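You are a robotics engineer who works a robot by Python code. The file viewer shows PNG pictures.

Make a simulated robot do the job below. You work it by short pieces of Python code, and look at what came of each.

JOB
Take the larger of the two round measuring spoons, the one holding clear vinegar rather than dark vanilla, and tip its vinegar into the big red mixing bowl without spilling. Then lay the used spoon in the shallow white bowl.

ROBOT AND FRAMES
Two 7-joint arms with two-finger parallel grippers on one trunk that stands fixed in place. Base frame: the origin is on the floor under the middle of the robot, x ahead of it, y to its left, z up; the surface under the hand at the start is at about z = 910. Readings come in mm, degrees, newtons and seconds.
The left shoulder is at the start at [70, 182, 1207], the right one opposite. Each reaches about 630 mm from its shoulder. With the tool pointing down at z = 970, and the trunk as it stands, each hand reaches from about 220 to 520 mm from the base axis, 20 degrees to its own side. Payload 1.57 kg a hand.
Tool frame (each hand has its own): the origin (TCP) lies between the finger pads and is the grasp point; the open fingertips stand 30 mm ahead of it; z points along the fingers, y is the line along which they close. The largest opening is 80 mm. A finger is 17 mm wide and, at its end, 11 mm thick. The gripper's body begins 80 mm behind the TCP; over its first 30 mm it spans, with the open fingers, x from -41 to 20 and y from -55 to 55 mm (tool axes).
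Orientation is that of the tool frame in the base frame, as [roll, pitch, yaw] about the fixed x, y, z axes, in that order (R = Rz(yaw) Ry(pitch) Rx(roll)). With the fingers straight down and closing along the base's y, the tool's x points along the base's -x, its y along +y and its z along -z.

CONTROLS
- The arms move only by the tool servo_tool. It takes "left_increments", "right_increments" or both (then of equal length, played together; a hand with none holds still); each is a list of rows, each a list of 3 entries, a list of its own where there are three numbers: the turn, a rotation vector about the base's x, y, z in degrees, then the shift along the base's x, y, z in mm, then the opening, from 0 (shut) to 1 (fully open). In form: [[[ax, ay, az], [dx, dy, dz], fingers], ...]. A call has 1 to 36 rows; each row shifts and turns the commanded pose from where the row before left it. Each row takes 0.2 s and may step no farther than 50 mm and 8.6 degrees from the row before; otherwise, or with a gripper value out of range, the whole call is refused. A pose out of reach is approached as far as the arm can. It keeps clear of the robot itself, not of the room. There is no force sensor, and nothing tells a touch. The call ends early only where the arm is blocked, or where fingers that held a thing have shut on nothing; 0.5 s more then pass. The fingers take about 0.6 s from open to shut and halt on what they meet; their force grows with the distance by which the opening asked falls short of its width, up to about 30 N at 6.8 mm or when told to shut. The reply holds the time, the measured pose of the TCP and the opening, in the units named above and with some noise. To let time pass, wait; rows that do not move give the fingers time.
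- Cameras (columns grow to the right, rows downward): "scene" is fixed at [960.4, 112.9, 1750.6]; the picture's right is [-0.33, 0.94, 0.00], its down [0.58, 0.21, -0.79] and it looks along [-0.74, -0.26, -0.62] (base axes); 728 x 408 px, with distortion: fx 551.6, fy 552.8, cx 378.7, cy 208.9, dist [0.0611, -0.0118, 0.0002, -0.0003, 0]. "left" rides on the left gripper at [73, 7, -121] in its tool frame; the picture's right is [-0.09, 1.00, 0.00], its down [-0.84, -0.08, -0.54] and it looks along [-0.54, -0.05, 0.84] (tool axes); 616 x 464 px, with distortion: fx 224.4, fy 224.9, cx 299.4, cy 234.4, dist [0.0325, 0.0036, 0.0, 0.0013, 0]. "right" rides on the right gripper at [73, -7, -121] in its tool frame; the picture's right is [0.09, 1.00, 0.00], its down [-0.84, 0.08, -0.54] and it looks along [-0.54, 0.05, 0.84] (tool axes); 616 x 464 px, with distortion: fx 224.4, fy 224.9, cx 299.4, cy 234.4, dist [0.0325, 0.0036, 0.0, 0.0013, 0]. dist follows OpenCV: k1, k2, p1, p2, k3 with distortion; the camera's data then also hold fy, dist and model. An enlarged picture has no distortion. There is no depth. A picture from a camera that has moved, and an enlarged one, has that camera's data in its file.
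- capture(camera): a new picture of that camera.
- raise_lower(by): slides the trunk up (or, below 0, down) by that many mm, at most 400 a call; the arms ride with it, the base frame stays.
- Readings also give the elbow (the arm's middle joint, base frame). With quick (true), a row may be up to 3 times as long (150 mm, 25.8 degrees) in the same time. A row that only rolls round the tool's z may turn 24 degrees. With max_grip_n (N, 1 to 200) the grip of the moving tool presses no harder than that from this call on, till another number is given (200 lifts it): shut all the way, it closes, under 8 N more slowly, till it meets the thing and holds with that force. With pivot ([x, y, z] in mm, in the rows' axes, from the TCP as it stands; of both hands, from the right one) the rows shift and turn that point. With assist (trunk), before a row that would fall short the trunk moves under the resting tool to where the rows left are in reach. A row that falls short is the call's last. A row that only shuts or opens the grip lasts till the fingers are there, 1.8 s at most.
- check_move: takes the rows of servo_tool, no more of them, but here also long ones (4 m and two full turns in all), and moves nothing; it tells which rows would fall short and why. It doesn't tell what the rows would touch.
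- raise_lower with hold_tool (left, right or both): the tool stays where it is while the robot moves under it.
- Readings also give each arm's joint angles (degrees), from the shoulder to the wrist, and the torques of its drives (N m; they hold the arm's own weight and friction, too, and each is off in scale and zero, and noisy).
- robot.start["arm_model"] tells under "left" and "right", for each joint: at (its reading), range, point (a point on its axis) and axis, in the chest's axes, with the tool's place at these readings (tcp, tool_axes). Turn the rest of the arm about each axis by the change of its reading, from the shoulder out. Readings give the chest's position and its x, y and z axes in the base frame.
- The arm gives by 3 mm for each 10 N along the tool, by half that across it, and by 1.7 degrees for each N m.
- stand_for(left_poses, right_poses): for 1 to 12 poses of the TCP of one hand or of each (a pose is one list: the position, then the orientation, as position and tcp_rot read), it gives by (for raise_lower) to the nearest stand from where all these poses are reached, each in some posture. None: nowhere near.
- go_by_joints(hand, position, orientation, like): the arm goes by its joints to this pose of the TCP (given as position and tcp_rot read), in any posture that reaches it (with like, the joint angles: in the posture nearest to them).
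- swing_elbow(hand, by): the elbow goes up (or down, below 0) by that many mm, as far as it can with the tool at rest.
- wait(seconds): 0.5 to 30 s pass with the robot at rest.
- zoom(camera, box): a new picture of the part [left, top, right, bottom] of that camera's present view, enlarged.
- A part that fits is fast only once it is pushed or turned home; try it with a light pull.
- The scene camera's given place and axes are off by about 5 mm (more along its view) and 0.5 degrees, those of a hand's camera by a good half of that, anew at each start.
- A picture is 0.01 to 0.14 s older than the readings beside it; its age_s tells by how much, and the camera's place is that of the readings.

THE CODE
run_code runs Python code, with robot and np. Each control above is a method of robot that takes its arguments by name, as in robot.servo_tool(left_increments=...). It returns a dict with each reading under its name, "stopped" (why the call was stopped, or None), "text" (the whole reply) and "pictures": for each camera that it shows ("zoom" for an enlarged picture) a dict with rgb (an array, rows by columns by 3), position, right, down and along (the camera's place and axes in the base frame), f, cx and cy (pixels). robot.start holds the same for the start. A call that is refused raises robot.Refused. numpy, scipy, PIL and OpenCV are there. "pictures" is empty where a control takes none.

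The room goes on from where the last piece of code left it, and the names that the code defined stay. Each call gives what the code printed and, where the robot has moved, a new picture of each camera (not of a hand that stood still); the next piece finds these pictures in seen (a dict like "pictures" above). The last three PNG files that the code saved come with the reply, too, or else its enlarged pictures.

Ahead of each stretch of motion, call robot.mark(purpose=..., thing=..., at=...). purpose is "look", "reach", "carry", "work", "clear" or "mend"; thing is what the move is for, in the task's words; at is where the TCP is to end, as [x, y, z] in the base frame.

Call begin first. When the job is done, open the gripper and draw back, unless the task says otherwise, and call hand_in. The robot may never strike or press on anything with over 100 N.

Request:
begin()

```text
The code runs in /workdir/runs/start0.
clock: 0.0
left_position: [346.3, 252.2, 1231.1]
left_tcp_rot: [179.9, 0.0, -180.0]
left_opening: 80.1
left_joint angles: [145.1, 42.8, -116.1, 71.4, -57.2, 115.2, -153.1]
left_joint torques: [5.29, -1.8, 2.36, -1.46, -0.03, -0.05, -0.04]
left_elbow: [177.9, 315.7, 1343.0]
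right_position: [226.5, -239.5, 1256.1]
right_tcp_rot: [-179.9, 0.0, 179.9]
right_opening: 80.2
right_joint angles: [7.2, 135.0, 34.7, 98.9, -33.3, 112.8, -146.6]
right_joint torques: [1.62, 2.36, 1.42, -1.94, -0.03, 0.03, 0.01]
right_elbow: [67.8, -323.3, 1370.0]
trunk travel left (down, up): [-844.0, 96.0]
chest position: [1.6, -0.3, 1207.3]
chest axes: [[1.0, 0.0002, -0.0016], [-0.0002, 1.0, 0.0001], [0.0016, -0.0001, 1.0]]
at 0 s; pictures: scene, right, left
```

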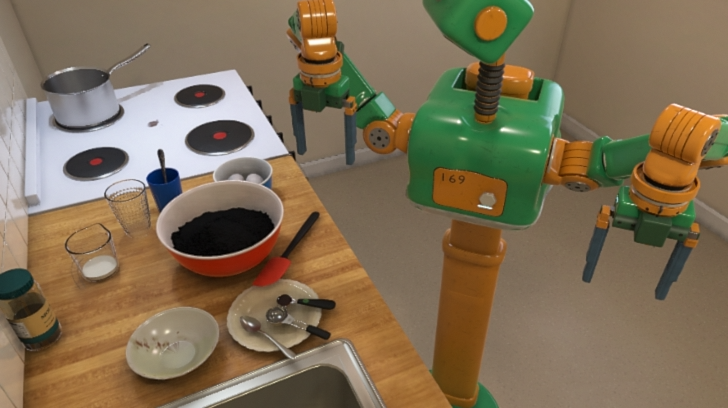

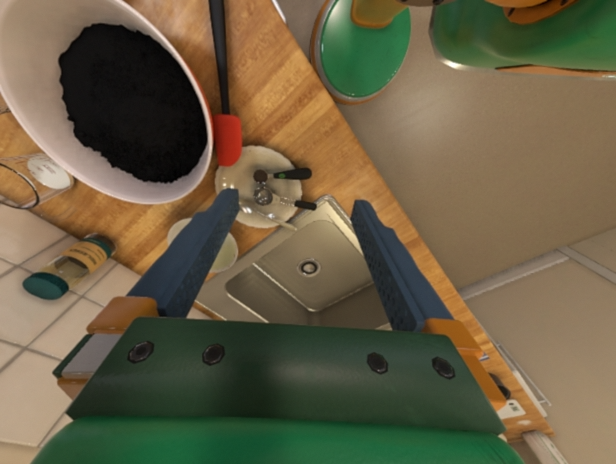

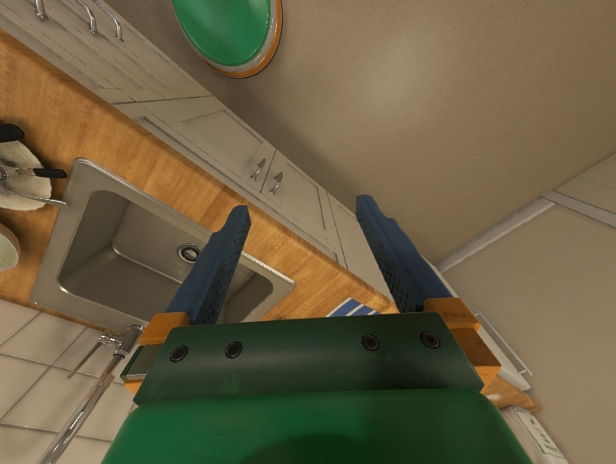

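```python
from PIL import Image
import json
S=robot.start
print(S.keys())
for k,v in S['pictures'].items():
    print(k,{a:(b if a!='rgb' else b.shape) for a,b in v.items()})
print(S['arm_model'])
z1=robot.zoom(camera='scene',box=[220,265,350,365])
z2=robot.zoom(camera='right',box=[210,135,330,235])
z3=robot.zoom(camera='left',box=[0,110,120,230])
for z in (z1,z2,z3):
    print(z['text']); print({a:(b if a!='rgb' else b.shape) for a,b in z['pictures']['zoom'].items()})
```

```text
dict_keys(['stopped', 'text', 'clock', 'left_position', 'left_tcp_rot', 'left_opening', 'left_joint angles', 'left_joint torques', 'left_elbow', 'right_position', 'right_tcp_rot', 'right_opening', 'right_joint angles', 'right_joint torques', 'right_elbow', 'trunk travel left (down, up)', 'chest position', 'chest axes', 'pictures', 'arm_model'])
scene {'position': array([ 960.4,  112.9, 1750.6]), 'right': array([-0.3337,  0.9427,  0.    ]), 'down': array([ 0.5804,  0.2055, -0.788 ]), 'along': array([-0.7428, -0.263 , -0.6157]), 'f': 551.6, 'cx': 378.7, 'cy': 208.9, 'fy': 552.8, 'dist': array([ 0.0611, -0.0118,  0.0002, -0.0003,  0.    ]), 'model': 'radial', 'age_s': 0.063, 'rgb': (408, 728, 3)}
right {'position': array([ 152. , -246.7, 1378.3]), 'right': array([-9.180e-02,  9.958e-01, -1.000e-04]), 'down': array([0.8364, 0.0771, 0.5426]), 'along': array([ 0.5404,  0.0497, -0.84  ]), 'f': 224.4, 'cx': 299.4, 'cy': 234.4, 'fy': 224.9, 'dist': array([0.0325, 0.0036, 0.    , 0.0013, 0.    ]), 'model': 'radial', 'age_s': 0.024, 'rgb': (464, 616, 3)}
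left {'position': array([ 272.9,  259.5, 1351.3]), 'right': array([9.150e-02, 9.958e-01, 3.000e-04]), 'down': array([ 0.8372, -0.077 ,  0.5414]), 'along': array([ 0.5392, -0.0493, -0.8407]), 'f': 224.4, 'cx': 299.4, 'cy': 234.4, 'fy': 224.9, 'dist': array([0.0325, 0.0036, 0.    , 0.0013, 0.    ]), 'model': 'radial', 'age_s': 0.041, 'rgb': (464, 616, 3)}
{'left': {'at': [145.09, 42.77, -116.07, 71.43, -57.16, 115.2, -153.13], 'range': [[-66.0, 170.0], [-23.0, 147.0], [-147.0, 147.0], [2.0, 144.0], [-164.0, 164.0], [-115.0, 115.0], [-172.0, 172.0]], 'point': [[68.0, 129.9, -0.1], [68.0, 182.1, -0.1], [95.5, 226.6, 39.4], [175.4, 315.7, 137.1], [231.3, 308.4, 175.8], [341.7, 252.4, 234.6], [341.9, 252.4, 179.6]], 'axis': [[0.0, -1.0, 0.0001], [-0.821, 0.0, 0.5709], [-0.4191, -0.6791, -0.6026], [0.5671, 0.3225, -0.7579], [-0.8056, 0.4089, -0.4289], [0.4517, 0.8922, 0.0021], [-0.0039, -0.0003, 1.0]], 'slides': [False, False, False, False, False, False, False], 'tcp': [342.5, 252.5, 24.6], 'tool_axes': [[-1.0, -0.0003, -0.0039], [-0.0003, 1.0, 0.0003], [0.0039, 0.0003, -1.0]]}, 'right': {'at': [7.22, 134.98, 34.74, 98.88, -33.27, 112.82, -146.6], 'range': [[-66.0, 170.0], [-23.0, 147.0], [-147.0, 147.0], [2.0, 144.0], [-164.0, 164.0], [-115.0, 115.0], [-172.0, 172.0]], 'point': [[68.0, -129.7, -0.1], [68.0, -181.9, -0.1], [62.1, -228.3, 45.9], [65.5, -327.4, 164.4], [115.7, -308.9, 206.8], [221.1, -239.4, 260.2], [221.2, -239.4, 205.3]], 'axis': [[0.0, -1.0, 0.0001], [-0.9919, 0.0, -0.1274], [-0.09, -0.7072, 0.7012], [-0.6392, 0.581, 0.5039], [0.7685, 0.5072, 0.39], [-0.5503, 0.835, -0.0015], [0.0029, 0.0001, -1.0]], 'slides': [False, False, False, False, False, False, False], 'tcp': [221.7, -239.3, 50.3], 'tool_axes': [[-1.0, 0.0002, -0.0029], [0.0002, 1.0, 0.0001], [0.0029,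 0.0001, -1.0]]}}
4.11 times; it has an f, cx and cy of its own
{'position': array([ 960.4,  112.9, 1750.6]), 'right': array([-0.3337,  0.9427,  0.    ]), 'down': array([ 0.5804,  0.2055, -0.788 ]), 'along': array([-0.7428, -0.263 , -0.6157]), 'f': 2269.3, 'cx': 747.1, 'cy': -229.0, 'age_s': 0.063, 'rgb': (409, 728, 3)}
4.66 times; it has an f, cx and cy of its own
{'position': array([ 152. , -246.7, 1378.3]), 'right': array([-9.180e-02,  9.958e-01, -1.000e-04]), 'down': array([0.8364, 0.0771, 0.5426]), 'along': array([ 0.5404,  0.0497, -0.84  ]), 'f': 1045.8, 'cx': 444.3, 'cy': 458.9, 'age_s': 0.024, 'rgb': (462, 616, 3)}
3.97 times; it has an f, cx and cy of its own
{'position': array([ 272.9,  259.5, 1351.3]), 'right': array([9.150e-02, 9.958e-01, 3.000e-04]), 'down': array([ 0.8372, -0.077 ,  0.5414]), 'along': array([ 0.5392, -0.0493, -0.8407]), 'f': 890.9, 'cx': 1200.2, 'cy': 478.5, 'age_s': 0.041, 'rgb': (462, 616, 3)}
at 0 s; pictures: 002_zoom.png, 003_zoom.png, 004_zoom.png
```

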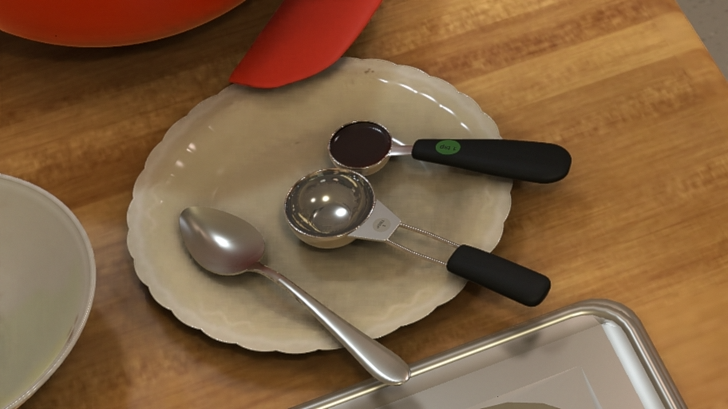

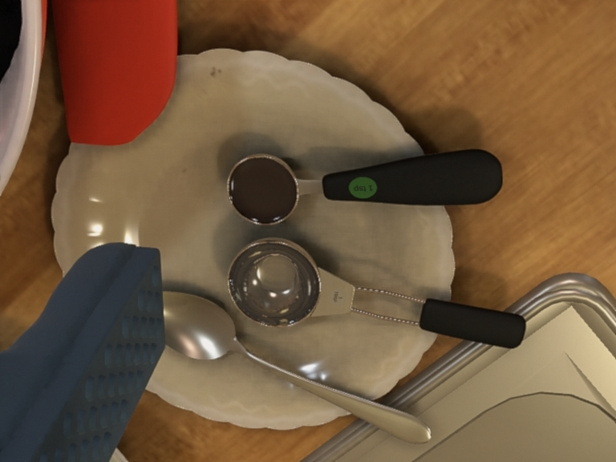

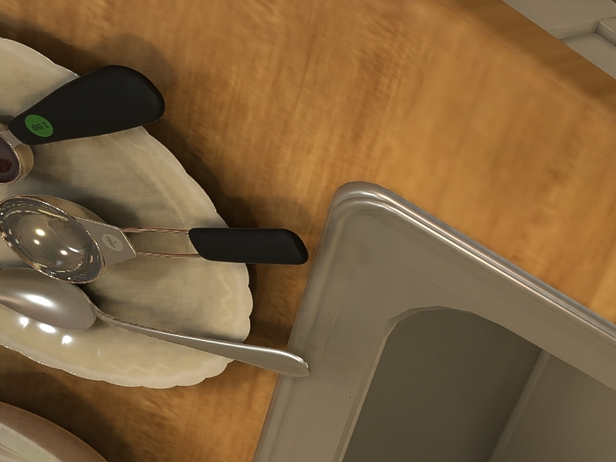

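```python
import cv2
from scipy.spatial.transform import Rotation as Rot
def ray(p,u,v):
    if 'dist' in p:
        K=np.array([[p['f'],0,p['cx']],[0,p.get('fy',p['f']),p['cy']],[0,0,1.]])
        x,y=cv2.undistortPoints(np.array([[[u,v]]],float),K,np.array(p['dist'],float)).ravel()
    else:
        x=(u-p['cx'])/p['f'];y=(v-p['cy'])/p['f']
    d=np.array(p['along'])+x*np.array(p['right'])+y*np.array(p['down'])
    return np.array(p['position'],float),d/np.linalg.norm(d)
def onz(p,u,v,z):
    o,d=ray(p,u,v);return o+d*(z-o[2])/d[2]
def tri(*obs):
    A=np.zeros((3,3));b=np.zeros(3);rs=[]
    for p,u,v in obs:
        o,d=ray(p,u,v);M=np.eye(3)-np.outer(d,d);A+=M;b+=M@o;rs.append((o,M))
    X=np.linalg.solve(A,b)
    return X.round(1),[round(float(np.linalg.norm(M@(X-o))),1) for o,M in rs]
def proj(p,X):
    X=np.atleast_2d(X)-p['position']
    c=np.stack([X@p['right'],X@p['down'],X@p['along']],1)
    if 'dist' in p:
        K=np.array([[p['f'],0,p['cx']],[0,p.get('fy',p['f']),p['cy']],[0,0,1.]])
        return cv2.projectPoints(c,np.zeros(3),np.zeros(3),K,np.array(p['dist'],float))[0].reshape(-1,2)
    return np.stack([p['cx']+p['f']*c[:,0]/c[:,2],p['cy']+p['f']*c[:,1]/c[:,2]],1)
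Zs,Zr,Zl=[z['pictures']['zoom'] for z in (z1,z2,z3)]
print('grip end',tri((Zs,546,291),(Zr,524,331),(Zl,305,249)))
print('grip start',tri((Zs,453,256),(Zr,423,314),(Zl,194,243)))
print('bowl ctr',tri((Zs,330,202),(Zr,274,283),(Zl,50,239)))
print('label',tri((Zs,381,225),(Zr,337,297),(Zl,113,242)))
print('green',tri((Zs,448,147),(Zr,363,187),(Zl,39,126)))
print('small end',tri((Zs,571,161),(Zr,502,176),(Zl,161,100)))
print('teaspoon end',tri((Zs,405,378),(Zr,429,435),(Zl,308,369)))
print('sink corner',tri((Zs,610,302),(Zr,575,274),(Zl,350,183)))
z4=robot.zoom(camera='scene',box=[258,295,338,345]);Zs2=z4['pictures']['zoom']
z5=robot.zoom(camera='right',box=[246,170,326,225]);Zr2=z5['pictures']['zoom']
z6=robot.zoom(camera='left',box=[0,145,80,205]);Zl2=z6['pictures']['zoom']
```

```text
grip end (array([ 368. , -189.8,  930. ]), [6.5, 2.6, 6.9])
grip start (array([ 362.2, -238.9,  930.5]), [5.1, 2.0, 4.5])
bowl ctr (array([ 353.2, -307.7,  930.3]), [5.4, 1.7, 5.5])
label (array([ 357.5, -278.7,  930.2]), [5.4, 1.7, 5.4])
green (array([ 304.3, -269.5,  932. ]), [5.3, 2.3, 5.5])
small end (array([ 295.7, -209. ,  932.3]), [7.2, 3.9, 9.1])
teaspoon end (array([ 430.3, -229.9,  928.2]), [5.8, 2.2, 5.8])
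sink corner (array([ 345.6, -167.9,  908.2]), [5.3, 2.8, 4.6])
at 0 s; pictures: 005_zoom.png, 006_zoom.png, 007_zoom.png
```

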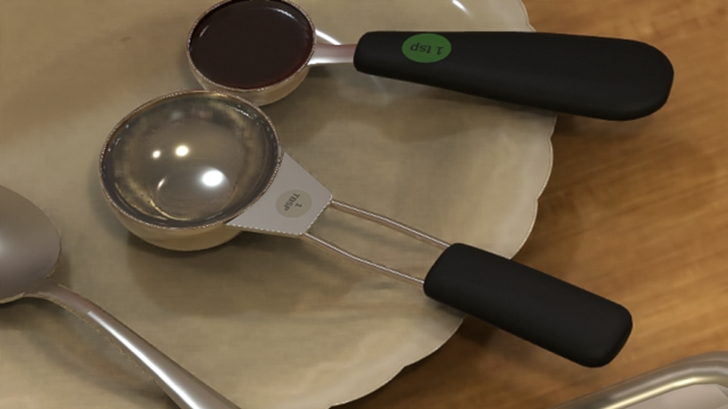

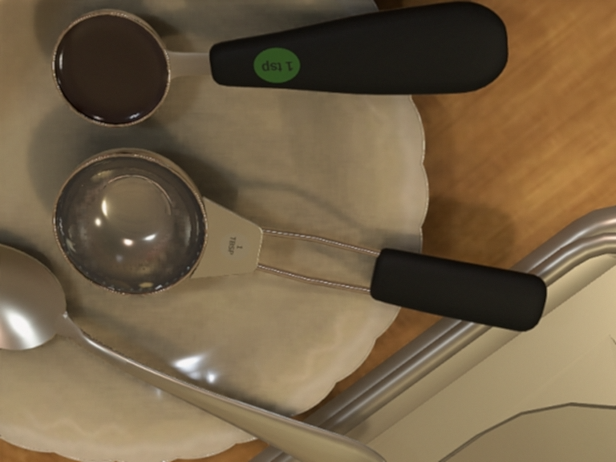

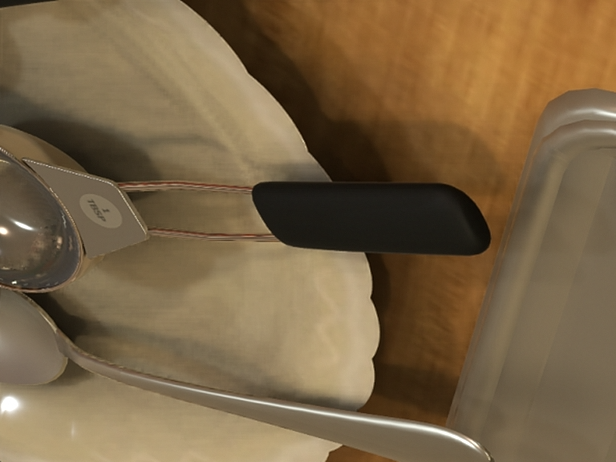

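```python
z7=robot.zoom(camera='scene',box=[130,160,330,300]);Zs3=z7['pictures']['zoom']
z8=robot.zoom(camera='scene',box=[105,290,245,390]);Zs4=z8['pictures']['zoom']
z9=robot.zoom(camera='right',box=[0,0,330,290]);Zr3=z9['pictures']['zoom']
for nm,o in dict(gend=[(546,291),(524,331),(305,249)],label=[(381,225),(337,297),(113,242)],green=[(448,147),(363,187),(39,126)]).items():
    a,b,c=[(Z,)+q for Z,q in zip((Zs,Zr,Zl),o)]
    print(nm,tri(a,b),tri(a,c),tri(b,c))
```

```text
gend (array([ 364.4, -192. ,  933.8]), [2.4, 2.4]) (array([ 369.8, -189.2,  932.2]), [6.5, 6.5]) (array([ 371.4, -188.7,  923.1]), [2.7, 2.7])
label (array([ 355.1, -279.8,  933.9]), [2.2, 2.2]) (array([ 358.6, -278.5,  931.3]), [5.3, 5.3]) (array([ 360.3, -278.7,  924.3]), [1.7, 1.7])
green (array([ 301.8, -270.4,  935.7]), [2.3, 2.3]) (array([ 305.8, -269.3,  933.3]), [5.2, 5.2]) (array([ 306.4, -269.2,  926.5]), [2.3, 2.3])
at 0 s; pictures: 008_zoom.png, 009_zoom.png, 010_zoom.png
```

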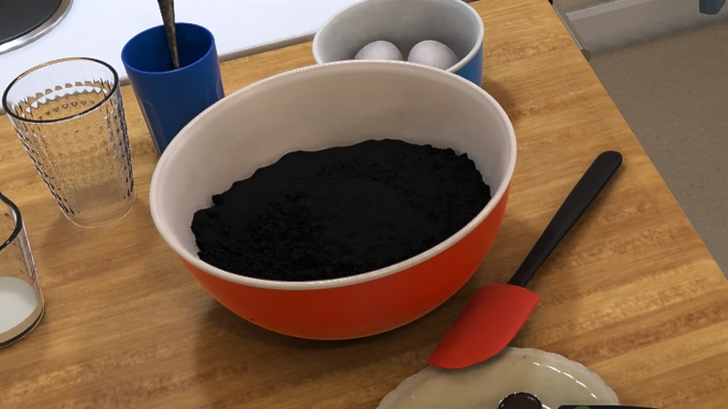

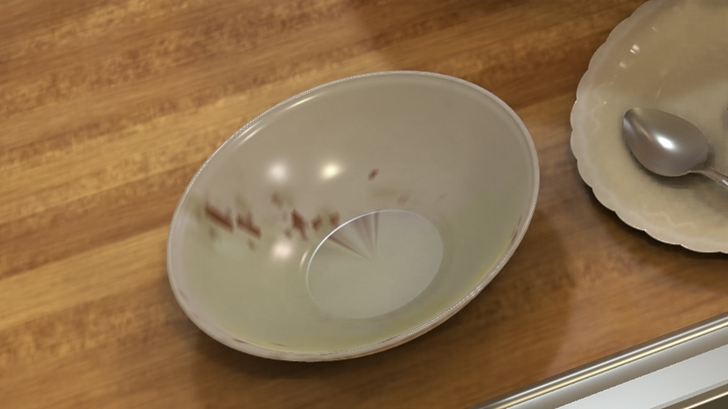

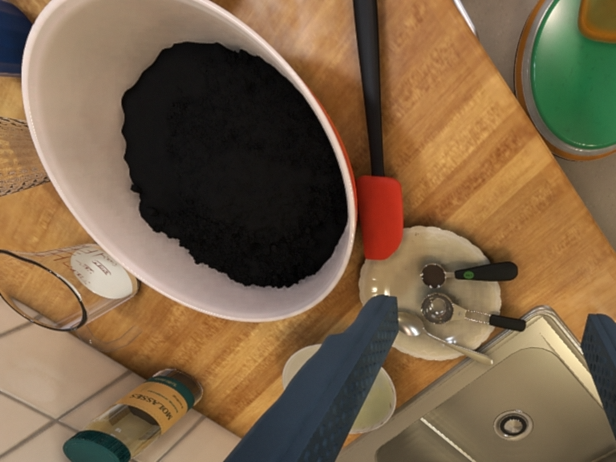

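```python
from scipy.optimize import least_squares
def fitcircle(obs,x0,zfix=None):
    def res(x):
        z=x[2] if zfix is None else zfix
        r=[]
        for p,pts in obs:
            for u,v in pts:
                P=onz(p,u,v,z); r.append(np.hypot(P[0]-x[0],P[1]-x[1])-x[3])
        return r
    s=least_squares(res,x0);return s.x.round(1),np.round(s.fun,1)
red_s=[(150,200),(165,150),(215,104),(290,71),(365,60),(440,70),(495,100),(517,150),(500,200),(450,246),(380,277),(300,290),(230,280),(175,250)]
red_r=[(22,70),(37,15),(35,150),(75,218),(140,280),(200,312),(255,322),(320,300),(350,250),(354,200),(335,140),(290,68),(220,8)]
print('red',fitcircle([(Zs3,red_s),(Zr3,red_r)],[300,-450,1020,120]))
wh_s=[(167,255),(185,192),(240,130),(320,85),(405,70),(480,87),(525,125),(540,175),(525,235),(475,297),(400,343),(315,362),(240,350),(185,310)]
wh_r=[(283,378),(292,357),(315,344),(395,390),(391,415),(375,429),(355,433)]
print('white',fitcircle([(Zs4,wh_s),(Zr3,wh_r)],[500,-400,950,80]))
for z in (940,950,960): print(fitcircle([(Zs4,wh_s)],[500,-400,950,80],z)[0])
fl=[(306,275),(320,243),(355,217),(395,209),(430,221),(443,250),(425,290),(385,315),(350,319),(318,305)]
for z in (912,916,920): print('floor',z,fitcircle([(Zs4,fl)],[500,-400,950,30],z)[0])
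pl_s=[(128,215),(150,158),(195,108),(345,57),(410,68),(470,100),(500,135),(511,205),(500,238),(440,308),(380,338),(300,353),(230,345),(165,310),(135,265)]
pl_r=[(52,215),(70,150),(215,48),(290,58),(360,90),(420,143),(452,230),(453,275),(415,368),(340,417),(270,428),(200,415)]
print('plate',fitcircle([(Zs,pl_s),(Zr,pl_r)],[350,-320,920,90]))
sp_s=[(99,165),(110,130),(145,102),(195,90),(245,100),(275,128),(282,155),(268,190),(230,220),(180,230),(130,215),(106,190)]
sp_r=[(53,225),(65,187),(95,160),(135,153),(175,166),(202,198),(207,230),(195,265),(165,287),(130,294),(90,281),(62,255)]
print('spoon',fitcircle([(Zs2,sp_s),(Zr2,sp_r)],[350,-310,930,20]))
for nm,pts in dict(s=(Zs2,[(455,243),(424,287),(633,313),(600,368),(284,152),(229,223),(333,197),(303,235)]),r=(Zr2,[(382,249),(371,294),(547,279),(535,331),(205,197),(189,277),(262,228),(256,272)])).items():
    print(nm,[onz(pts[0],u,v,930).round(1)[:2].tolist() for u,v in pts[1]])
z10=robot.zoom(camera='left',box=[0,190,100,290]);Zl3=z10['pictures']['zoom']
z11=robot.zoom(camera='right',box=[150,195,260,285]);Zr4=z11['pictures']['zoom']
```

```text
red (array([ 215. , -499.9, 1021.8,  129.5]), array([-0.2,  1.7,  2.3,  2.9,  1.8, -0.6, -1.4, -2. , -1.2,  0.1,  0.9,
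        1.8, -0. , -1. , -2. , -0.6, -1. , -1.6, -1.7, -0.6, -0.1,  0.1,
        0.5,  2. ,  0. ,  0.2, -0.3]))
white (array([ 481.1, -442. ,  956.3,   78.3]), array([ 0.6,  1. ,  1.1,  1.8,  1.3, -0.4, -1. , -1.3, -1. , -0.3,  0.6,
        0.7, -0.1,  0. , -3.1, -2.1,  1.3,  2.3,  0.6,  0.1, -2. ]))
[ 471.4 -454.4  935.    80.1]
[ 477.4 -447.4  932.3   79.2]
[ 483.5 -440.4  948.9   78.2]
floor 912 [ 478.3 -447.3  950.2   30. ]
floor 916 [ 480.6 -444.6  879.5   29.9]
floor 920 [ 482.9 -441.9  967.8   29.8]
plate (array([ 342.7, -318.5,  926.1,   91.2]), array([ 1.2,  0.9,  2. ,  1.7, -1. , -2.5, -2.5, -2.5, -2.5, -1. , -0.7,
       -0.1,  0.6,  0.9,  0.7, -2.1, -2.8,  0.9,  0.4,  1.2,  3.5,  2.2,
        2. ,  2.2,  0.2, -0.9, -2. ]))
spoon (array([ 350.8, -308.5,  934.5,   21.3]), array([ 2.2,  2.9,  2.2,  0.5, -1.3, -2.4, -2.2, -1.6, -0.4,  0.3,  0.6,
        1.3, -2.2, -2.7, -1.2,  0.6,  2.3,  2.7,  2. ,  1.1, -0.3, -0.9,
       -1.8, -1.8]))
s [[350.5, -243.1], [364.7, -244.3], [355.6, -196.1], [372.5, -196.9], [338.9, -293.1], [362.7, -295.3], [347.5, -276.0], [360.2, -277.4]]
r [[353.0, -236.5], [367.1, -238.5], [357.9, -189.2], [374.5, -190.4], [342.0, -286.4], [366.6, -290.3], [349.7, -270.4], [363.3, -271.4]]
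at 0 s; pictures: 011_zoom.png, 012_zoom.png
```

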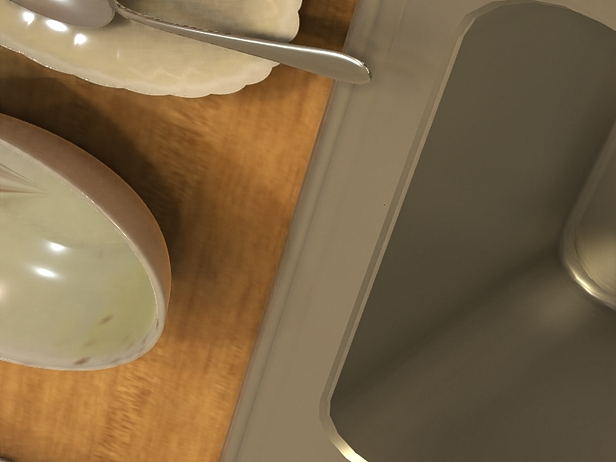

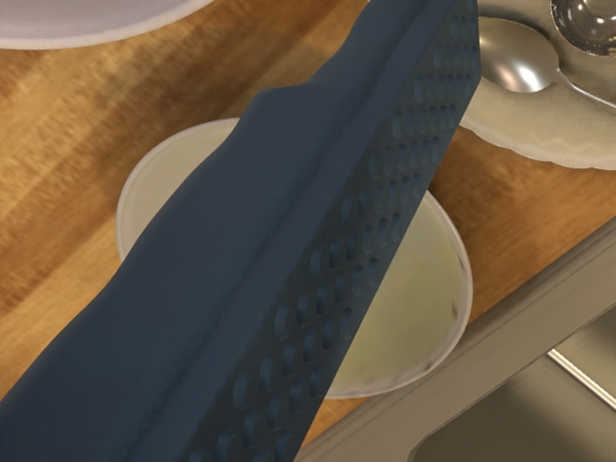

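```python
AM=S['arm_model']['right']
def fk(q,full=False):
    R=np.eye(3);t=np.zeros(3);pts=[]
    for i in range(7):
        p=np.array(AM['point'][i]);a=np.array(AM['axis'][i]);a=a/np.linalg.norm(a)
        pts.append(R@p+t)
        Ri=Rot.from_rotvec(a*np.radians(q[i]-AM['at'][i])).as_matrix()
        t=R@(p-Ri@p)+t;R=R@Ri
    T=R@np.array(AM['tcp'])+t;RT=R@np.array(AM['tool_axes']).T
    return (T,RT,np.array(pts)) if full else (T,RT)
def Rrpy(r): return Rot.from_euler('xyz',r,degrees=True).as_matrix()
def rpy(R): return Rot.from_matrix(R).as_euler('xyz',degrees=True)
def Rax(a,d): 
    a=np.array(a,float);return Rot.from_rotvec(a/np.linalg.norm(a)*np.radians(d)).as_matrix()
# spoon frame: x from handle to cup, z up, origin at the cup's rim centre
def Rsp(head,pitch=0,roll=0): return Rax([0,0,1],head)@Rax([0,1,0],pitch)@Rax([1,0,0],roll)
def grasp(slant,camside,s=98,zc=-3,ahead=20):
    z=np.array([np.sin(np.radians(slant)),0,-np.cos(np.radians(slant))])
    x=camside*np.array([np.cos(np.radians(slant)),0,np.sin(np.radians(slant))])
    G=np.stack([x,np.cross(z,x),z],1)
    return np.array([-s,0,zc])-ahead*z,G
def tool(c,Rs,g): return np.array(c)+Rs@g[0],Rs@g[1]
def rows_of(poses,p0,R0,op=0.5):
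    rows=[]
    for i,(p,R) in enumerate(poses):
        o=op[i] if hasattr(op,'__len__') else op
        rows.append([np.degrees(Rot.from_matrix(R@R0.T).as_rotvec()).tolist(),(np.array(p)-p0).tolist(),float(o)]);p0=np.array(p);R0=R
    return rows
p0=np.array(S['right_position']);R0=Rrpy(S['right_tcp_rot'])
cup=np.array([353,-307,930.]);H=-97.2
for cs in (1,-1):
  for sl in (0,20,40):
    g=grasp(sl,cs)
    P=[tool(cup+[0,0,100],Rsp(H),g),tool(cup,Rsp(H),g)]
    r=robot.check_move(right_increments=rows_of(P,p0,R0))
    print(cs,sl,r['text'])
print(r.keys())
```

```text
1 0 right hand would fall short: row 1, 2 (row 1: joint 1, 7 at its end (1 is at the shoulder); short by 105.0 mm and 34.0 degrees; another posture of the arm reaches the last pose; with assist the robot looks for a place from which the rows are in reach)
1 20 right hand would fall short: row 1, 2 (row 1: the arm would meet the robot's body; short by 95.0 mm and 31.0 degrees; another posture of the arm reaches the last pose; with assist the robot looks for a place from which the rows are in reach)
1 40 right hand would fall short: row 1, 2 (row 1: the arm would meet the robot's body; short by 91.0 mm and 33.0 degrees; another posture of the arm reaches the last pose; with assist the robot looks for a place from which the rows are in reach)
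-1 0 every row is in reach
-1 20 right hand would fall short: row 2 (row 2: joint 1, 2 at its end (1 is at the shoulder); short by 70.0 mm and 0.0 degrees; another posture of the arm reaches the last pose; with assist the robot looks for a place from which the rows are in reach)
-1 40 right hand would fall short: row 1, 2 (row 1: joint 1, 2, 6 at its end (1 is at the shoulder); short by 58.0 mm and 23.0 degrees; another posture of the arm reaches the last pose; with assist the robot looks for a place from which the rows are in reach)
dict_keys(['stopped', 'text', 'right hand would fall short', 'pictures'])
at 0 s; pictures: scene
```

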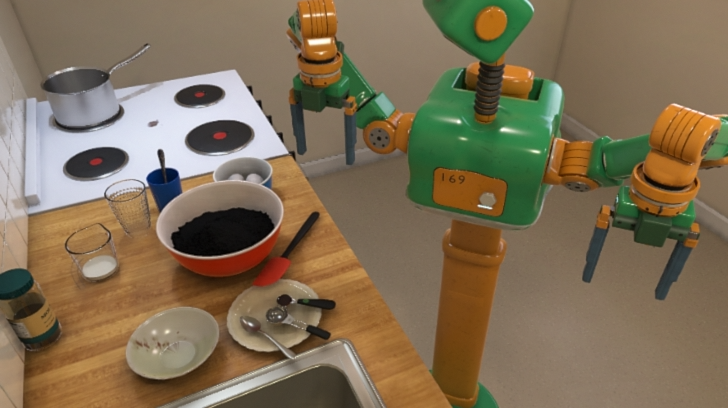

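```python
rng=np.array(AM['range'])
chest0=np.array(S['chest position']);CA=np.array(S['chest axes']).T
q0=np.array(S['right_joint angles'])
off=p0-(chest0+CA@fk(q0)[0]);print('off',off)
AX=np.array([np.array(a)/np.linalg.norm(a) for a in AM['axis']]);PT=np.array(AM['point'])
def sk(a): return np.array([[0,-a[2],a[1]],[a[2],0,-a[0]],[-a[1],a[0],0]])
KK=[sk(a) for a in AX];KK2=[k@k for k in KK];AT=np.array(AM['at']);TA=np.array(AM['tool_axes']).T;TC=np.array(AM['tcp'])
def fkj(q,dz=0):
    R=CA.copy();t=chest0+off+[0,0,dz];pts=[];axs=[]
    th=np.radians(q-AT)
    for i in range(7):
        pts.append(R@PT[i]+t);axs.append(R@AX[i])
        Ri=np.eye(3)+np.sin(th[i])*KK[i]+(1-np.cos(th[i]))*KK2[i]
        t=R@(PT[i]-Ri@PT[i])+t;R=R@Ri
    T=R@TC+t;pts=np.array(pts);axs=np.array(axs)
    J=np.vstack([np.cross(axs,T-pts).T/200,axs.T])
    return T,R@TA,J,pts
def ik(p,R,q,dz=0,it=25,k=0.02):
    q=q.copy()
    for n in range(it):
        T,RT,J,pts=fkj(q,dz)
        e=np.r_[(p-T)/200,Rot.from_matrix(R@RT.T).as_rotvec()]
        Jp=J.T@np.linalg.inv(J@J.T+1e-4*np.eye(6))
        lo=q-rng[:,0];hi=rng[:,1]-q
        g=np.exp(-np.maximum(lo,-5)/12)-np.exp(-np.maximum(hi,-5)/12)
        dq=Jp@e+((np.eye(7)-Jp@J)@g*k*5 if n<it-3 else 0)
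        dq=np.degrees(dq);m=np.abs(dq).max()
        if m>12:dq*=12/m
        q+=dq
    T,RT,J,pts=fkj(q,dz)
    return q,np.linalg.norm(p-T),np.minimum(q-rng[:,0],rng[:,1]-q),pts
def interp(A,B,n):
    rv=Rot.from_matrix(B[1]@A[1].T).as_rotvec()
    return [(A[0]+(B[0]-A[0])*s,Rot.from_rotvec(rv*s).as_matrix()@A[1]) for s in np.linspace(0,1,n+1)[1:]]
def run(P,q,dz=0):
    mm=999;me=0
    for p,R in P:
        q,e,m,pts=ik(p,R,q,dz,it=12);mm=min(mm,m.min());me=max(me,e)
    return q,mm,me,pts
np.set_printoptions(suppress=True,linewidth=200,precision=1)
for dz in (0,-80):
 for sl in (-15,0,15,30):
    g=grasp(sl,-1)
    A=tool(cup,Rsp(H),g)
    qg,mm,me,pts=run(interp((p0,R0),A,8)+[A]*2,q0,dz)
    print('dz',dz,'sl',sl,'grasp',qg,round(me,1),'elbow',pts[3])
    for hd in (-75,-97,-120,-145):
        c=np.array([215,-500,1055.])-20*Rsp(hd)[:,0]
        B=tool(c,Rsp(hd),g)
        qb,mb,eb,_=run(interp(A,B,5),qg,dz)
        for sg in (1,-1):
            P=[tool(c,Rsp(hd,0,sg*a),g) for a in np.linspace(15,105,7)]
            qp,mp,ep,pts=run(P,qb,dz)
            if ep<2 and mp>0: print('     hd',hd,'sg',sg,'carry m',round(mb),'pour m',round(mp),qp,'elbow',pts[3],'wrist',pts[5])
```

```text
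off [ 2.98189479  0.1708244  -0.95692444]
dz 0 sl -15 grasp [-56.5 132.9  24.2 100.4 -52.   40.9 -62.9] 0.0 elbow [ 213.5 -335.8 1274.9]
dz 0 sl 0 grasp [-60.8 140.7  34.  102.5 -71.5  51.7 -37.3] 0.0 elbow [ 236.1 -310.8 1276.3]
     hd -75 sg 1 carry m -12 pour m 0 [ -19.6   10.    96.3   80.7  -54.7  109.1 -171.7] elbow [  -0.4 -242.1 1007.9] wrist [ -27.2 -442.7  996.2]
dz 0 sl 15 grasp [-68.3 150.5  43.3  99.  -80.5  67.1 -23.1] 0.0 elbow [ 262.4 -276.2 1264. ]
     hd -75 sg 1 carry m -15 pour m 1 [ -14.2   -4.5  103.8   98.3  -58.9   99.5 -166. ] elbow [  13.5 -186.5  994.6] wrist [ -35.3 -383.3  998.2]
dz 0 sl 30 grasp [-73.8 164.9  43.6  90.  -80.5  78.1 -17.1] 0.0 elbow [ 283.6 -224.  1250.3]
dz -80 sl -15 grasp [-41.8 129.   28.4 102.2 -50.5  57.9 -59.5] 0.0 elbow [ 184.5 -345.1 1221.6]
dz -80 sl 0 grasp [-48.6 136.5  40.5 103.5 -64.2  67.7 -40.8] 0.0 elbow [ 210.4 -321.8 1224.6]
dz -80 sl 15 grasp [-57.8 145.8  51.4 100.8 -73.5  81.3 -27.9] 0.0 elbow [ 241.5 -290.2 1215.7]
dz -80 sl 30 grasp [-64.2 158.6  53.6  94.2 -76.9  92.  -21. ] 0.0 elbow [ 267.5 -244.8 1205.6]
at 0 s; pictures: none, as the robot has not moved
```

```python
import time
rs=np.random.RandomState(0)
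def allik(p,R,dz=0,n=30):
    out=[]
    for i in range(n):
        q=rng[:,0]+(rng[:,1]-rng[:,0])*(0.1+0.8*rs.rand(7))
        q,e,m,pts=ik(p,R,q,dz,it=60,k=0.06)
        if e<1 and m.min()>0 and not any(np.abs(q-o[0]).max()<50 for o in out): out.append((q,m.min(),pts))
    return out
t=time.time()
for dz in (0,):
 for cs in (1,-1):
  for sl in (0,20,40):
    g=grasp(sl,cs);A=tool(cup,Rsp(H),g)
    for qg,m,pts in allik(*A,dz,n=24):
      print('dz',dz,'cs',cs,'sl',sl,'grasp',qg,round(m),'elbow',pts[3])
      for hd in (-75,-97,-125):
        c=np.array([215,-500,1055.])-20*Rsp(hd)[:,0]
        B=tool(c,Rsp(hd),g)
        qb,mb,eb,_=run(interp(A,B,4),qg,dz)
        if mb<0: continue
        for sg in (1,-1):
            P=[tool(c,Rsp(hd,0,sg*a),g) for a in np.linspace(20,100,5)]
            qp,mp,ep,pts=run(P,qb,dz)
            if ep<2 and mp>0: print('     hd',hd,'sg',sg,'carry m',round(mb),qb,'pour m',round(mp),qp,'elbow',pts[3],'wrist',pts[5])
print(time.time()-t)
```

```text
dz 0 cs 1 sl 0 grasp [-60.6 140.9  33.7 102.5 -71.2  51.5 142.5] 5 elbow [ 236.3 -310.2 1276.8]
dz 0 cs 1 sl 0 grasp [  93.8   52.8 -107.8  102.5  -91.    75.1  146.6] 25 elbow [ 221.8 -343.2 1209.1]
dz 0 cs 1 sl 0 grasp [ 70.5  53.4 -76.8 102.5  78.2 -89.9 -35. ] 25 elbow [ 213.6 -344.4 1161.7]
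dz 0 cs 1 sl 20 grasp [  98.9   32.3 -119.    96.6  -92.    84.   160.4] 12 elbow [ 267.1 -282.2 1225.6]
dz 0 cs 1 sl 20 grasp [  94.    34.3 -111.9   96.6   84.   -88.8  -20. ] 26 elbow [ 265.  -287.9 1211.2]
dz 0 cs 1 sl 40 grasp [  92.3   13.  -122.    81.   -93.3   97.9  164.7] 7 elbow [ 290.1 -212.6 1203.1]
dz 0 cs 1 sl 40 grasp [  93.2   12.5 -123.5   81.    87.9  -96.8  -15.3] 18 elbow [ 290.3 -211.  1206. ]
dz 0 cs -1 sl 0 grasp [-60.7 140.7  33.8 102.6 108.6 -51.6 142.6] 5 elbow [ 236.1 -310.6 1276.6]
dz 0 cs -1 sl 0 grasp [  91.7   53.2 -105.   102.6  -92.    76.5  -33.3] 39 elbow [ 221.  -344.  1204.8]
dz 0 cs -1 sl 0 grasp [ 86.3  53.9 -97.8 102.6  85.5 -79.9 146.4] 26 elbow [ 218.9 -345.4 1193.7]
dz 0 cs -1 sl 0 grasp [-60.9 140.5  34.2 102.5 -71.7  51.9 -37.2] 5 elbow [ 236.  -311.2 1275.8]
dz 0 cs -1 sl 20 grasp [  90.1   35.4 -106.4   96.6   81.   -92.5  159.6] 12 elbow [ 263.2 -291.  1200. ]
dz 0 cs -1 sl 40 grasp [  93.3   12.4 -123.7   81.   -91.9   96.6  -15.2] 18 elbow [ 290.4 -210.6 1206.3]
dz 0 cs -1 sl 40 grasp [  90.4   14.1 -118.9   81.    84.2 -100.1  164.5] 7 elbow [ 289.4 -216.2 1196.9]
3.0497069358825684
at 0 s; pictures: none, as the robot has not moved
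```

```python
SH=PT[1];WR=PT[5];EL=PT[3]
def Rj(i,th):
    th=np.asarray(th)[...,None,None];return np.eye(3)+np.sin(th)*KK[i]+(1-np.cos(th))*KK2[i]
q4s=np.linspace(14,160,600);W4=(Rj(3,np.radians(q4s-AT[3]))@(WR-EL))+EL-SH;D4=np.linalg.norm(W4,axis=1)
def ang(a,u,v):
    u=u-(u@a)[...,None]*a;v=v-(v@a)[...,None]*a
    return np.arctan2(np.cross(u,v)@a,(u*v).sum(-1))
def dec(R,i,br):
    a,b,c=AX[i:i+3];v=R@c
    al=v@a;ga=br*np.sqrt(np.maximum(0,1-al**2))
    w=al[:,None]*a+ga[:,None]*np.cross(a,b)
    t2=ang(b,np.broadcast_to(c,w.shape),w);t1=ang(a,w,v)
    R3=np.swapaxes(Rj(i,t1)@Rj(i+1,t2),1,2)@R
    t3=ang(c,np.broadcast_to(b,w.shape),R3@b)
    q=np.degrees(np.stack([t1,t2,t3],1))+AT[i:i+3]
    mid=rng[i:i+3].mean(1)
    return (q-mid+180)%360-180+mid
PS=np.radians(np.arange(-180,180,4.))
def aik(p,R,dz,b1,b2):
    pc=CA.T@(p-chest0-off-[0,0,dz]);Rc=CA.T@R@TA.T
    w=pc+Rc@(WR-TC)-SH;d=np.linalg.norm(w)
    if d>D4.max() or d<D4.min(): return None
    q4=np.interp(-d,-D4,q4s);R4=Rj(3,np.radians(q4-AT[3]));w0=R4@(WR-EL)+EL-SH
    def fr(u,e):
        u=u/np.linalg.norm(u);e=e-(e@u)*u;e/=np.linalg.norm(e);return np.stack([u,e,np.cross(u,e)],1)
    Rb=fr(w,np.array([0,0,-1.]))@fr(w0,EL-SH).T
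    Ru=Rot.from_rotvec(PS[:,None]*w/d).as_matrix()@Rb
    qa=dec(Ru,0,b1);qb=dec(np.swapaxes(Ru@R4,1,2)@Rc,4,b2)
    Q=np.c_[qa,np.full(len(PS),q4),qb]
    el=(Ru@(EL-SH))+SH+chest0+off+[0,0,dz]
    m=np.minimum(Q-rng[:,0],rng[:,1]-Q).min(1)
    m=np.where((el[:,1]>-185)&(el[:,0]<220),-50,m)
    return Q,m,el
for b1 in (1,-1):
  for b2 in (1,-1):
    Q,m,el=aik(p0,R0,0,b1,b2);i=m.argmax();print(b1,b2,Q[i],m[i].round(1),el[i],np.linalg.norm(fkj(Q[i])[0]-p0).round(1))
def dp(P,dz,b1,b2):
    V=None;hist=[]
    for k,(p,R) in enumerate(P):
        r=aik(p,R,dz[k] if hasattr(dz,'__len__') else dz,b1,b2)
        if r is None: return -99,None
        Q,m,el=r
        if V is None: V=m;bk=None
        else:
            ok=np.abs(Q[:,None]-Qp[None]).max(2)<30
            C=np.where(ok,V[None],-99);bk=(C-1e-3*np.abs(Q[:,None]-Qp[None]).sum(2)).argmax(1);V=np.minimum(m,C.max(1))
        Qp=Q;hist.append((Q,el,bk))
    i=V.argmax();best=V[i];path=[]
    for Q,el,bk in hist[::-1]:
        path.append(np.r_[Q[i],el[i]])
        if bk is not None:i=bk[i]
    return best,np.array(path[::-1])
```

```text
1 1 [ 173.7   53.6 -123.5   98.9  141.7 -120.6   45.4] -5.6 [ 100.6 -346.8 1348.8] 0.2
1 -1 [ 173.7   53.6 -123.5   98.9  -38.3  120.6 -134.6] -5.6 [ 100.6 -346.8 1348.8] 0.0
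-1 1 [  10.8  139.6   27.3   98.9  149.3 -109.8   28.3] 5.2 [  59.4 -315.9 1379.9] 0.2
-1 -1 [  10.8  139.6   27.3   98.9  -30.7  109.8 -151.7] 5.2 [  59.4 -315.9 1379.9] 0.0
at 0 s; pictures: none, as the robot has not moved
```

```python
t=time.time();res=[]
def pourR(hd,mix,a): # mix: angle of tilt axis in the spoon frame (0 = +roll, 90 = nose down, 180 = -roll)
    return Rsp(hd)@Rax([np.cos(np.radians(mix)),np.sin(np.radians(mix)),0],a)
for dz in (80,0,-80):
 for cs in (1,-1):
  for sl in (0,20,40):
    g=grasp(sl,cs);A=tool(cup,Rsp(H),g)
    for hd in (-50,-75,-97,-125,-150):
      c=np.array([215,-500,1055.])-25*Rsp(hd)[:,0]
      B=tool(c,Rsp(hd),g)
      for b1 in (1,-1):
       for b2 in (1,-1):
        P0=[A]+interp(A,B,5)
        if dp(P0,dz,b1,b2)[0]<2: continue
        for mix in (0,30,60,120,150,180):
            P=P0+[tool(c,pourR(hd,mix,a),g) for a in np.linspace(12.5,100,8)]
            r=aik(*P[-1],dz,b1,b2)
            if r is None or r[1].max()<2: continue
            m,path=dp(P,dz,b1,b2)
            if m>2: res.append((round(m,1),dz,cs,sl,hd,b1,b2,mix,path))
res.sort(key=lambda r:-r[0])
print(time.time()-t,len(res))
for r in res[:45]: print(r[:8],r[8][-1])
print('same branch');
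for r in [r for r in res if r[5]==-1][:15]: print(r[:8],r[8][-1])
```

```text
6.222836256027222 29
(np.float64(11.9), -80, 1, 0, -125, -1, 1, 60) [ 145.6  135.1  -75.9   73.4  137.6 -102.2  -85.7  -10.5 -351.7 1014.3]
(np.float64(11.9), -80, 1, 0, -125, -1, -1, 60) [ 145.6  135.1  -75.9   73.4  -42.4  102.3   94.3  -10.5 -351.7 1014.3]
(np.float64(11.9), -80, -1, 0, -125, -1, 1, 60) [ 145.6  135.1  -75.9   73.4  137.6 -102.2   94.3  -10.5 -351.6 1014.1]
(np.float64(11.9), -80, -1, 0, -125, -1, -1, 60) [ 145.6  135.1  -75.9   73.4  -42.4  102.3  -85.7  -10.5 -351.6 1014.1]
(np.float64(11.6), 80, 1, 0, -150, 1, 1, 0) [  -5.1   50.3  -44.4   98.   -59.7 -103.2   29.1   75.2 -340.1 1133.8]
(np.float64(10.5), 80, 1, 0, -125, 1, -1, 30) [ -52.1    3.7   53.3  101.1  -20.2   56.4    0.   -90.1 -214.3 1142.3]
(np.float64(10.4), 80, -1, 0, -125, 1, 1, 30) [ -47.2    0.4   58.4  101.1  151.3  -59.     6.9  -79.3 -202.7 1129. ]
(np.float64(9.5), 80, 1, 0, -97, 1, -1, 30) [ -55.2   35.4   45.7   56.5   -8.6  100.3   -1.5  -56.9 -321.7 1176.8]
(np.float64(9.5), 80, -1, 0, -97, 1, 1, 30) [ -44.8   28.9   61.6   56.5  152.9 -103.9    9.9  -47.7 -305.  1149.6]
(np.float64(9.1), 80, 1, 0, -125, 1, 1, 30) [   4.5   -4.2  112.1  101.1   99.4 -105.9 -141.3   81.8 -186.8 1066.9]
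(np.float64(9.1), 80, -1, 0, -125, 1, -1, 30) [   4.5   -4.2  112.1  101.1  -80.6  105.9 -141.3   81.9 -186.7 1066.9]
(np.float64(9.0), 80, 1, 0, -125, 1, -1, 60) [ -54.3   49.9   42.    42.2    1.   106.    32.6  -22.4 -358.9 1197.2]
(np.float64(9.0), 80, -1, 0, -125, 1, -1, 60) [ -54.3   49.9   42.    42.3    1.   106.  -147.4  -22.5 -358.8 1197.2]
(np.float64(7.1), 80, 1, 0, -97, 1, 1, 30) [ -39.2   26.7   69.7   56.5  143.8 -107.  -164.9  -38.6 -298.9 1137.2]
(np.float64(7.1), 80, -1, 0, -97, 1, -1, 30) [ -39.2   26.7   69.7   56.5  -36.2  107.  -164.9  -38.6 -298.9 1137.1]
(np.float64(6.5), 80, 1, 0, -125, 1, 1, 60) [ -41.7   43.2   62.9   42.2  154.8 -108.5 -135.2  -16.3 -346.2 1170.6]
(np.float64(6.5), 80, -1, 0, -125, 1, 1, 60) [ -41.7   43.2   62.9   42.3  154.8 -108.5   44.8  -16.4 -346.1 1170.5]
(np.float64(5.7), 0, 1, 0, -125, -1, 1, 60) [ 129.1  141.   -99.5   65.2  156.7  -98.3 -116.6  -45.8 -336.8 1105. ]
(np.float64(5.7), 0, 1, 0, -125, -1, -1, 60) [  66.1  119.2 -131.6   65.2   46.3  108.3   15.7  -17.5 -380.9 1229.8]
(np.float64(5.7), 0, -1, 0, -125, -1, 1, 60) [ 129.1  141.   -99.6   65.2  156.7  -98.3   63.4  -45.9 -336.7 1104.9]
(np.float64(5.7), 0, -1, 0, -125, -1, -1, 60) [  66.1  119.2 -131.6   65.2   46.3  108.3 -164.4  -17.6 -380.9 1229.8]
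(np.float64(4.3), 80, 1, 0, -75, 1, -1, 0) [ -57.    35.6   23.    59.     8.1   92.9  -51.9  -60.7 -316.3 1174.6]
(np.float64(4.3), 80, 1, 0, -97, 1, -1, 0) [ -51.9    6.4   39.7   91.6   -8.8   58.5  -49.1  -86.  -220.6 1139.3]
(np.float64(4.3), 80, -1, 0, -75, 1, 1, 0) [ -45.6   21.9   49.4   59.   158.2  -95.1  -33.9  -57.1 -279.5 1138.2]
(np.float64(4.3), 80, -1, 0, -97, 1, 1, 0) [ -46.1    0.4   48.    91.5  158.1  -60.9  -39.2  -74.  -200.4 1123.8]
(np.float64(2.3), 80, 1, 0, -150, 1, 1, 60) [ -52.3   15.8   62.9   91.3  160.1  -63.5 -138.3  -82.9 -260.7 1152.5]
(np.float64(2.3), 80, 1, 0, -150, 1, -1, 60) [ -62.2   21.5   54.4   91.3   -3.    61.2   28.6  -95.  -279.2 1182.7]
(np.float64(2.3), 80, -1, 0, -150, 1, 1, 60) [ -52.3   15.8   62.9   91.3  160.1  -63.5   41.7  -82.9 -260.6 1152.5]
(np.float64(2.3), 80, -1, 0, -150, 1, -1, 60) [ -62.2   21.5   54.4   91.3   -3.    61.2 -151.4  -95.  -279.1 1182.6]
same branch
(np.float64(11.9), -80, 1, 0, -125, -1, 1, 60) [ 145.6  135.1  -75.9   73.4  137.6 -102.2  -85.7  -10.5 -351.7 1014.3]
(np.float64(11.9), -80, 1, 0, -125, -1, -1, 60) [ 145.6  135.1  -75.9   73.4  -42.4  102.3   94.3  -10.5 -351.7 1014.3]
(np.float64(11.9), -80, -1, 0, -125, -1, 1, 60) [ 145.6  135.1  -75.9   73.4  137.6 -102.2   94.3  -10.5 -351.6 1014.1]
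(np.float64(11.9), -80, -1, 0, -125, -1, -1, 60) [ 145.6  135.1  -75.9   73.4  -42.4  102.3  -85.7  -10.5 -351.6 1014.1]
(np.float64(5.7), 0, 1, 0, -125, -1, 1, 60) [ 129.1  141.   -99.5   65.2  156.7  -98.3 -116.6  -45.8 -336.8 1105. ]
(np.float64(5.7), 0, 1, 0, -125, -1, -1, 60) [  66.1  119.2 -131.6   65.2   46.3  108.3   15.7  -17.5 -380.9 1229.8]
(np.float64(5.7), 0, -1, 0, -125, -1, 1, 60) [ 129.1  141.   -99.6   65.2  156.7  -98.3   63.4  -45.9 -336.7 1104.9]
(np.float64(5.7), 0, -1, 0, -125, -1, -1, 60) [  66.1  119.2 -131.6   65.2   46.3  108.3 -164.4  -17.6 -380.9 1229.8]
at 0 s; pictures: none, as the robot has not moved
```

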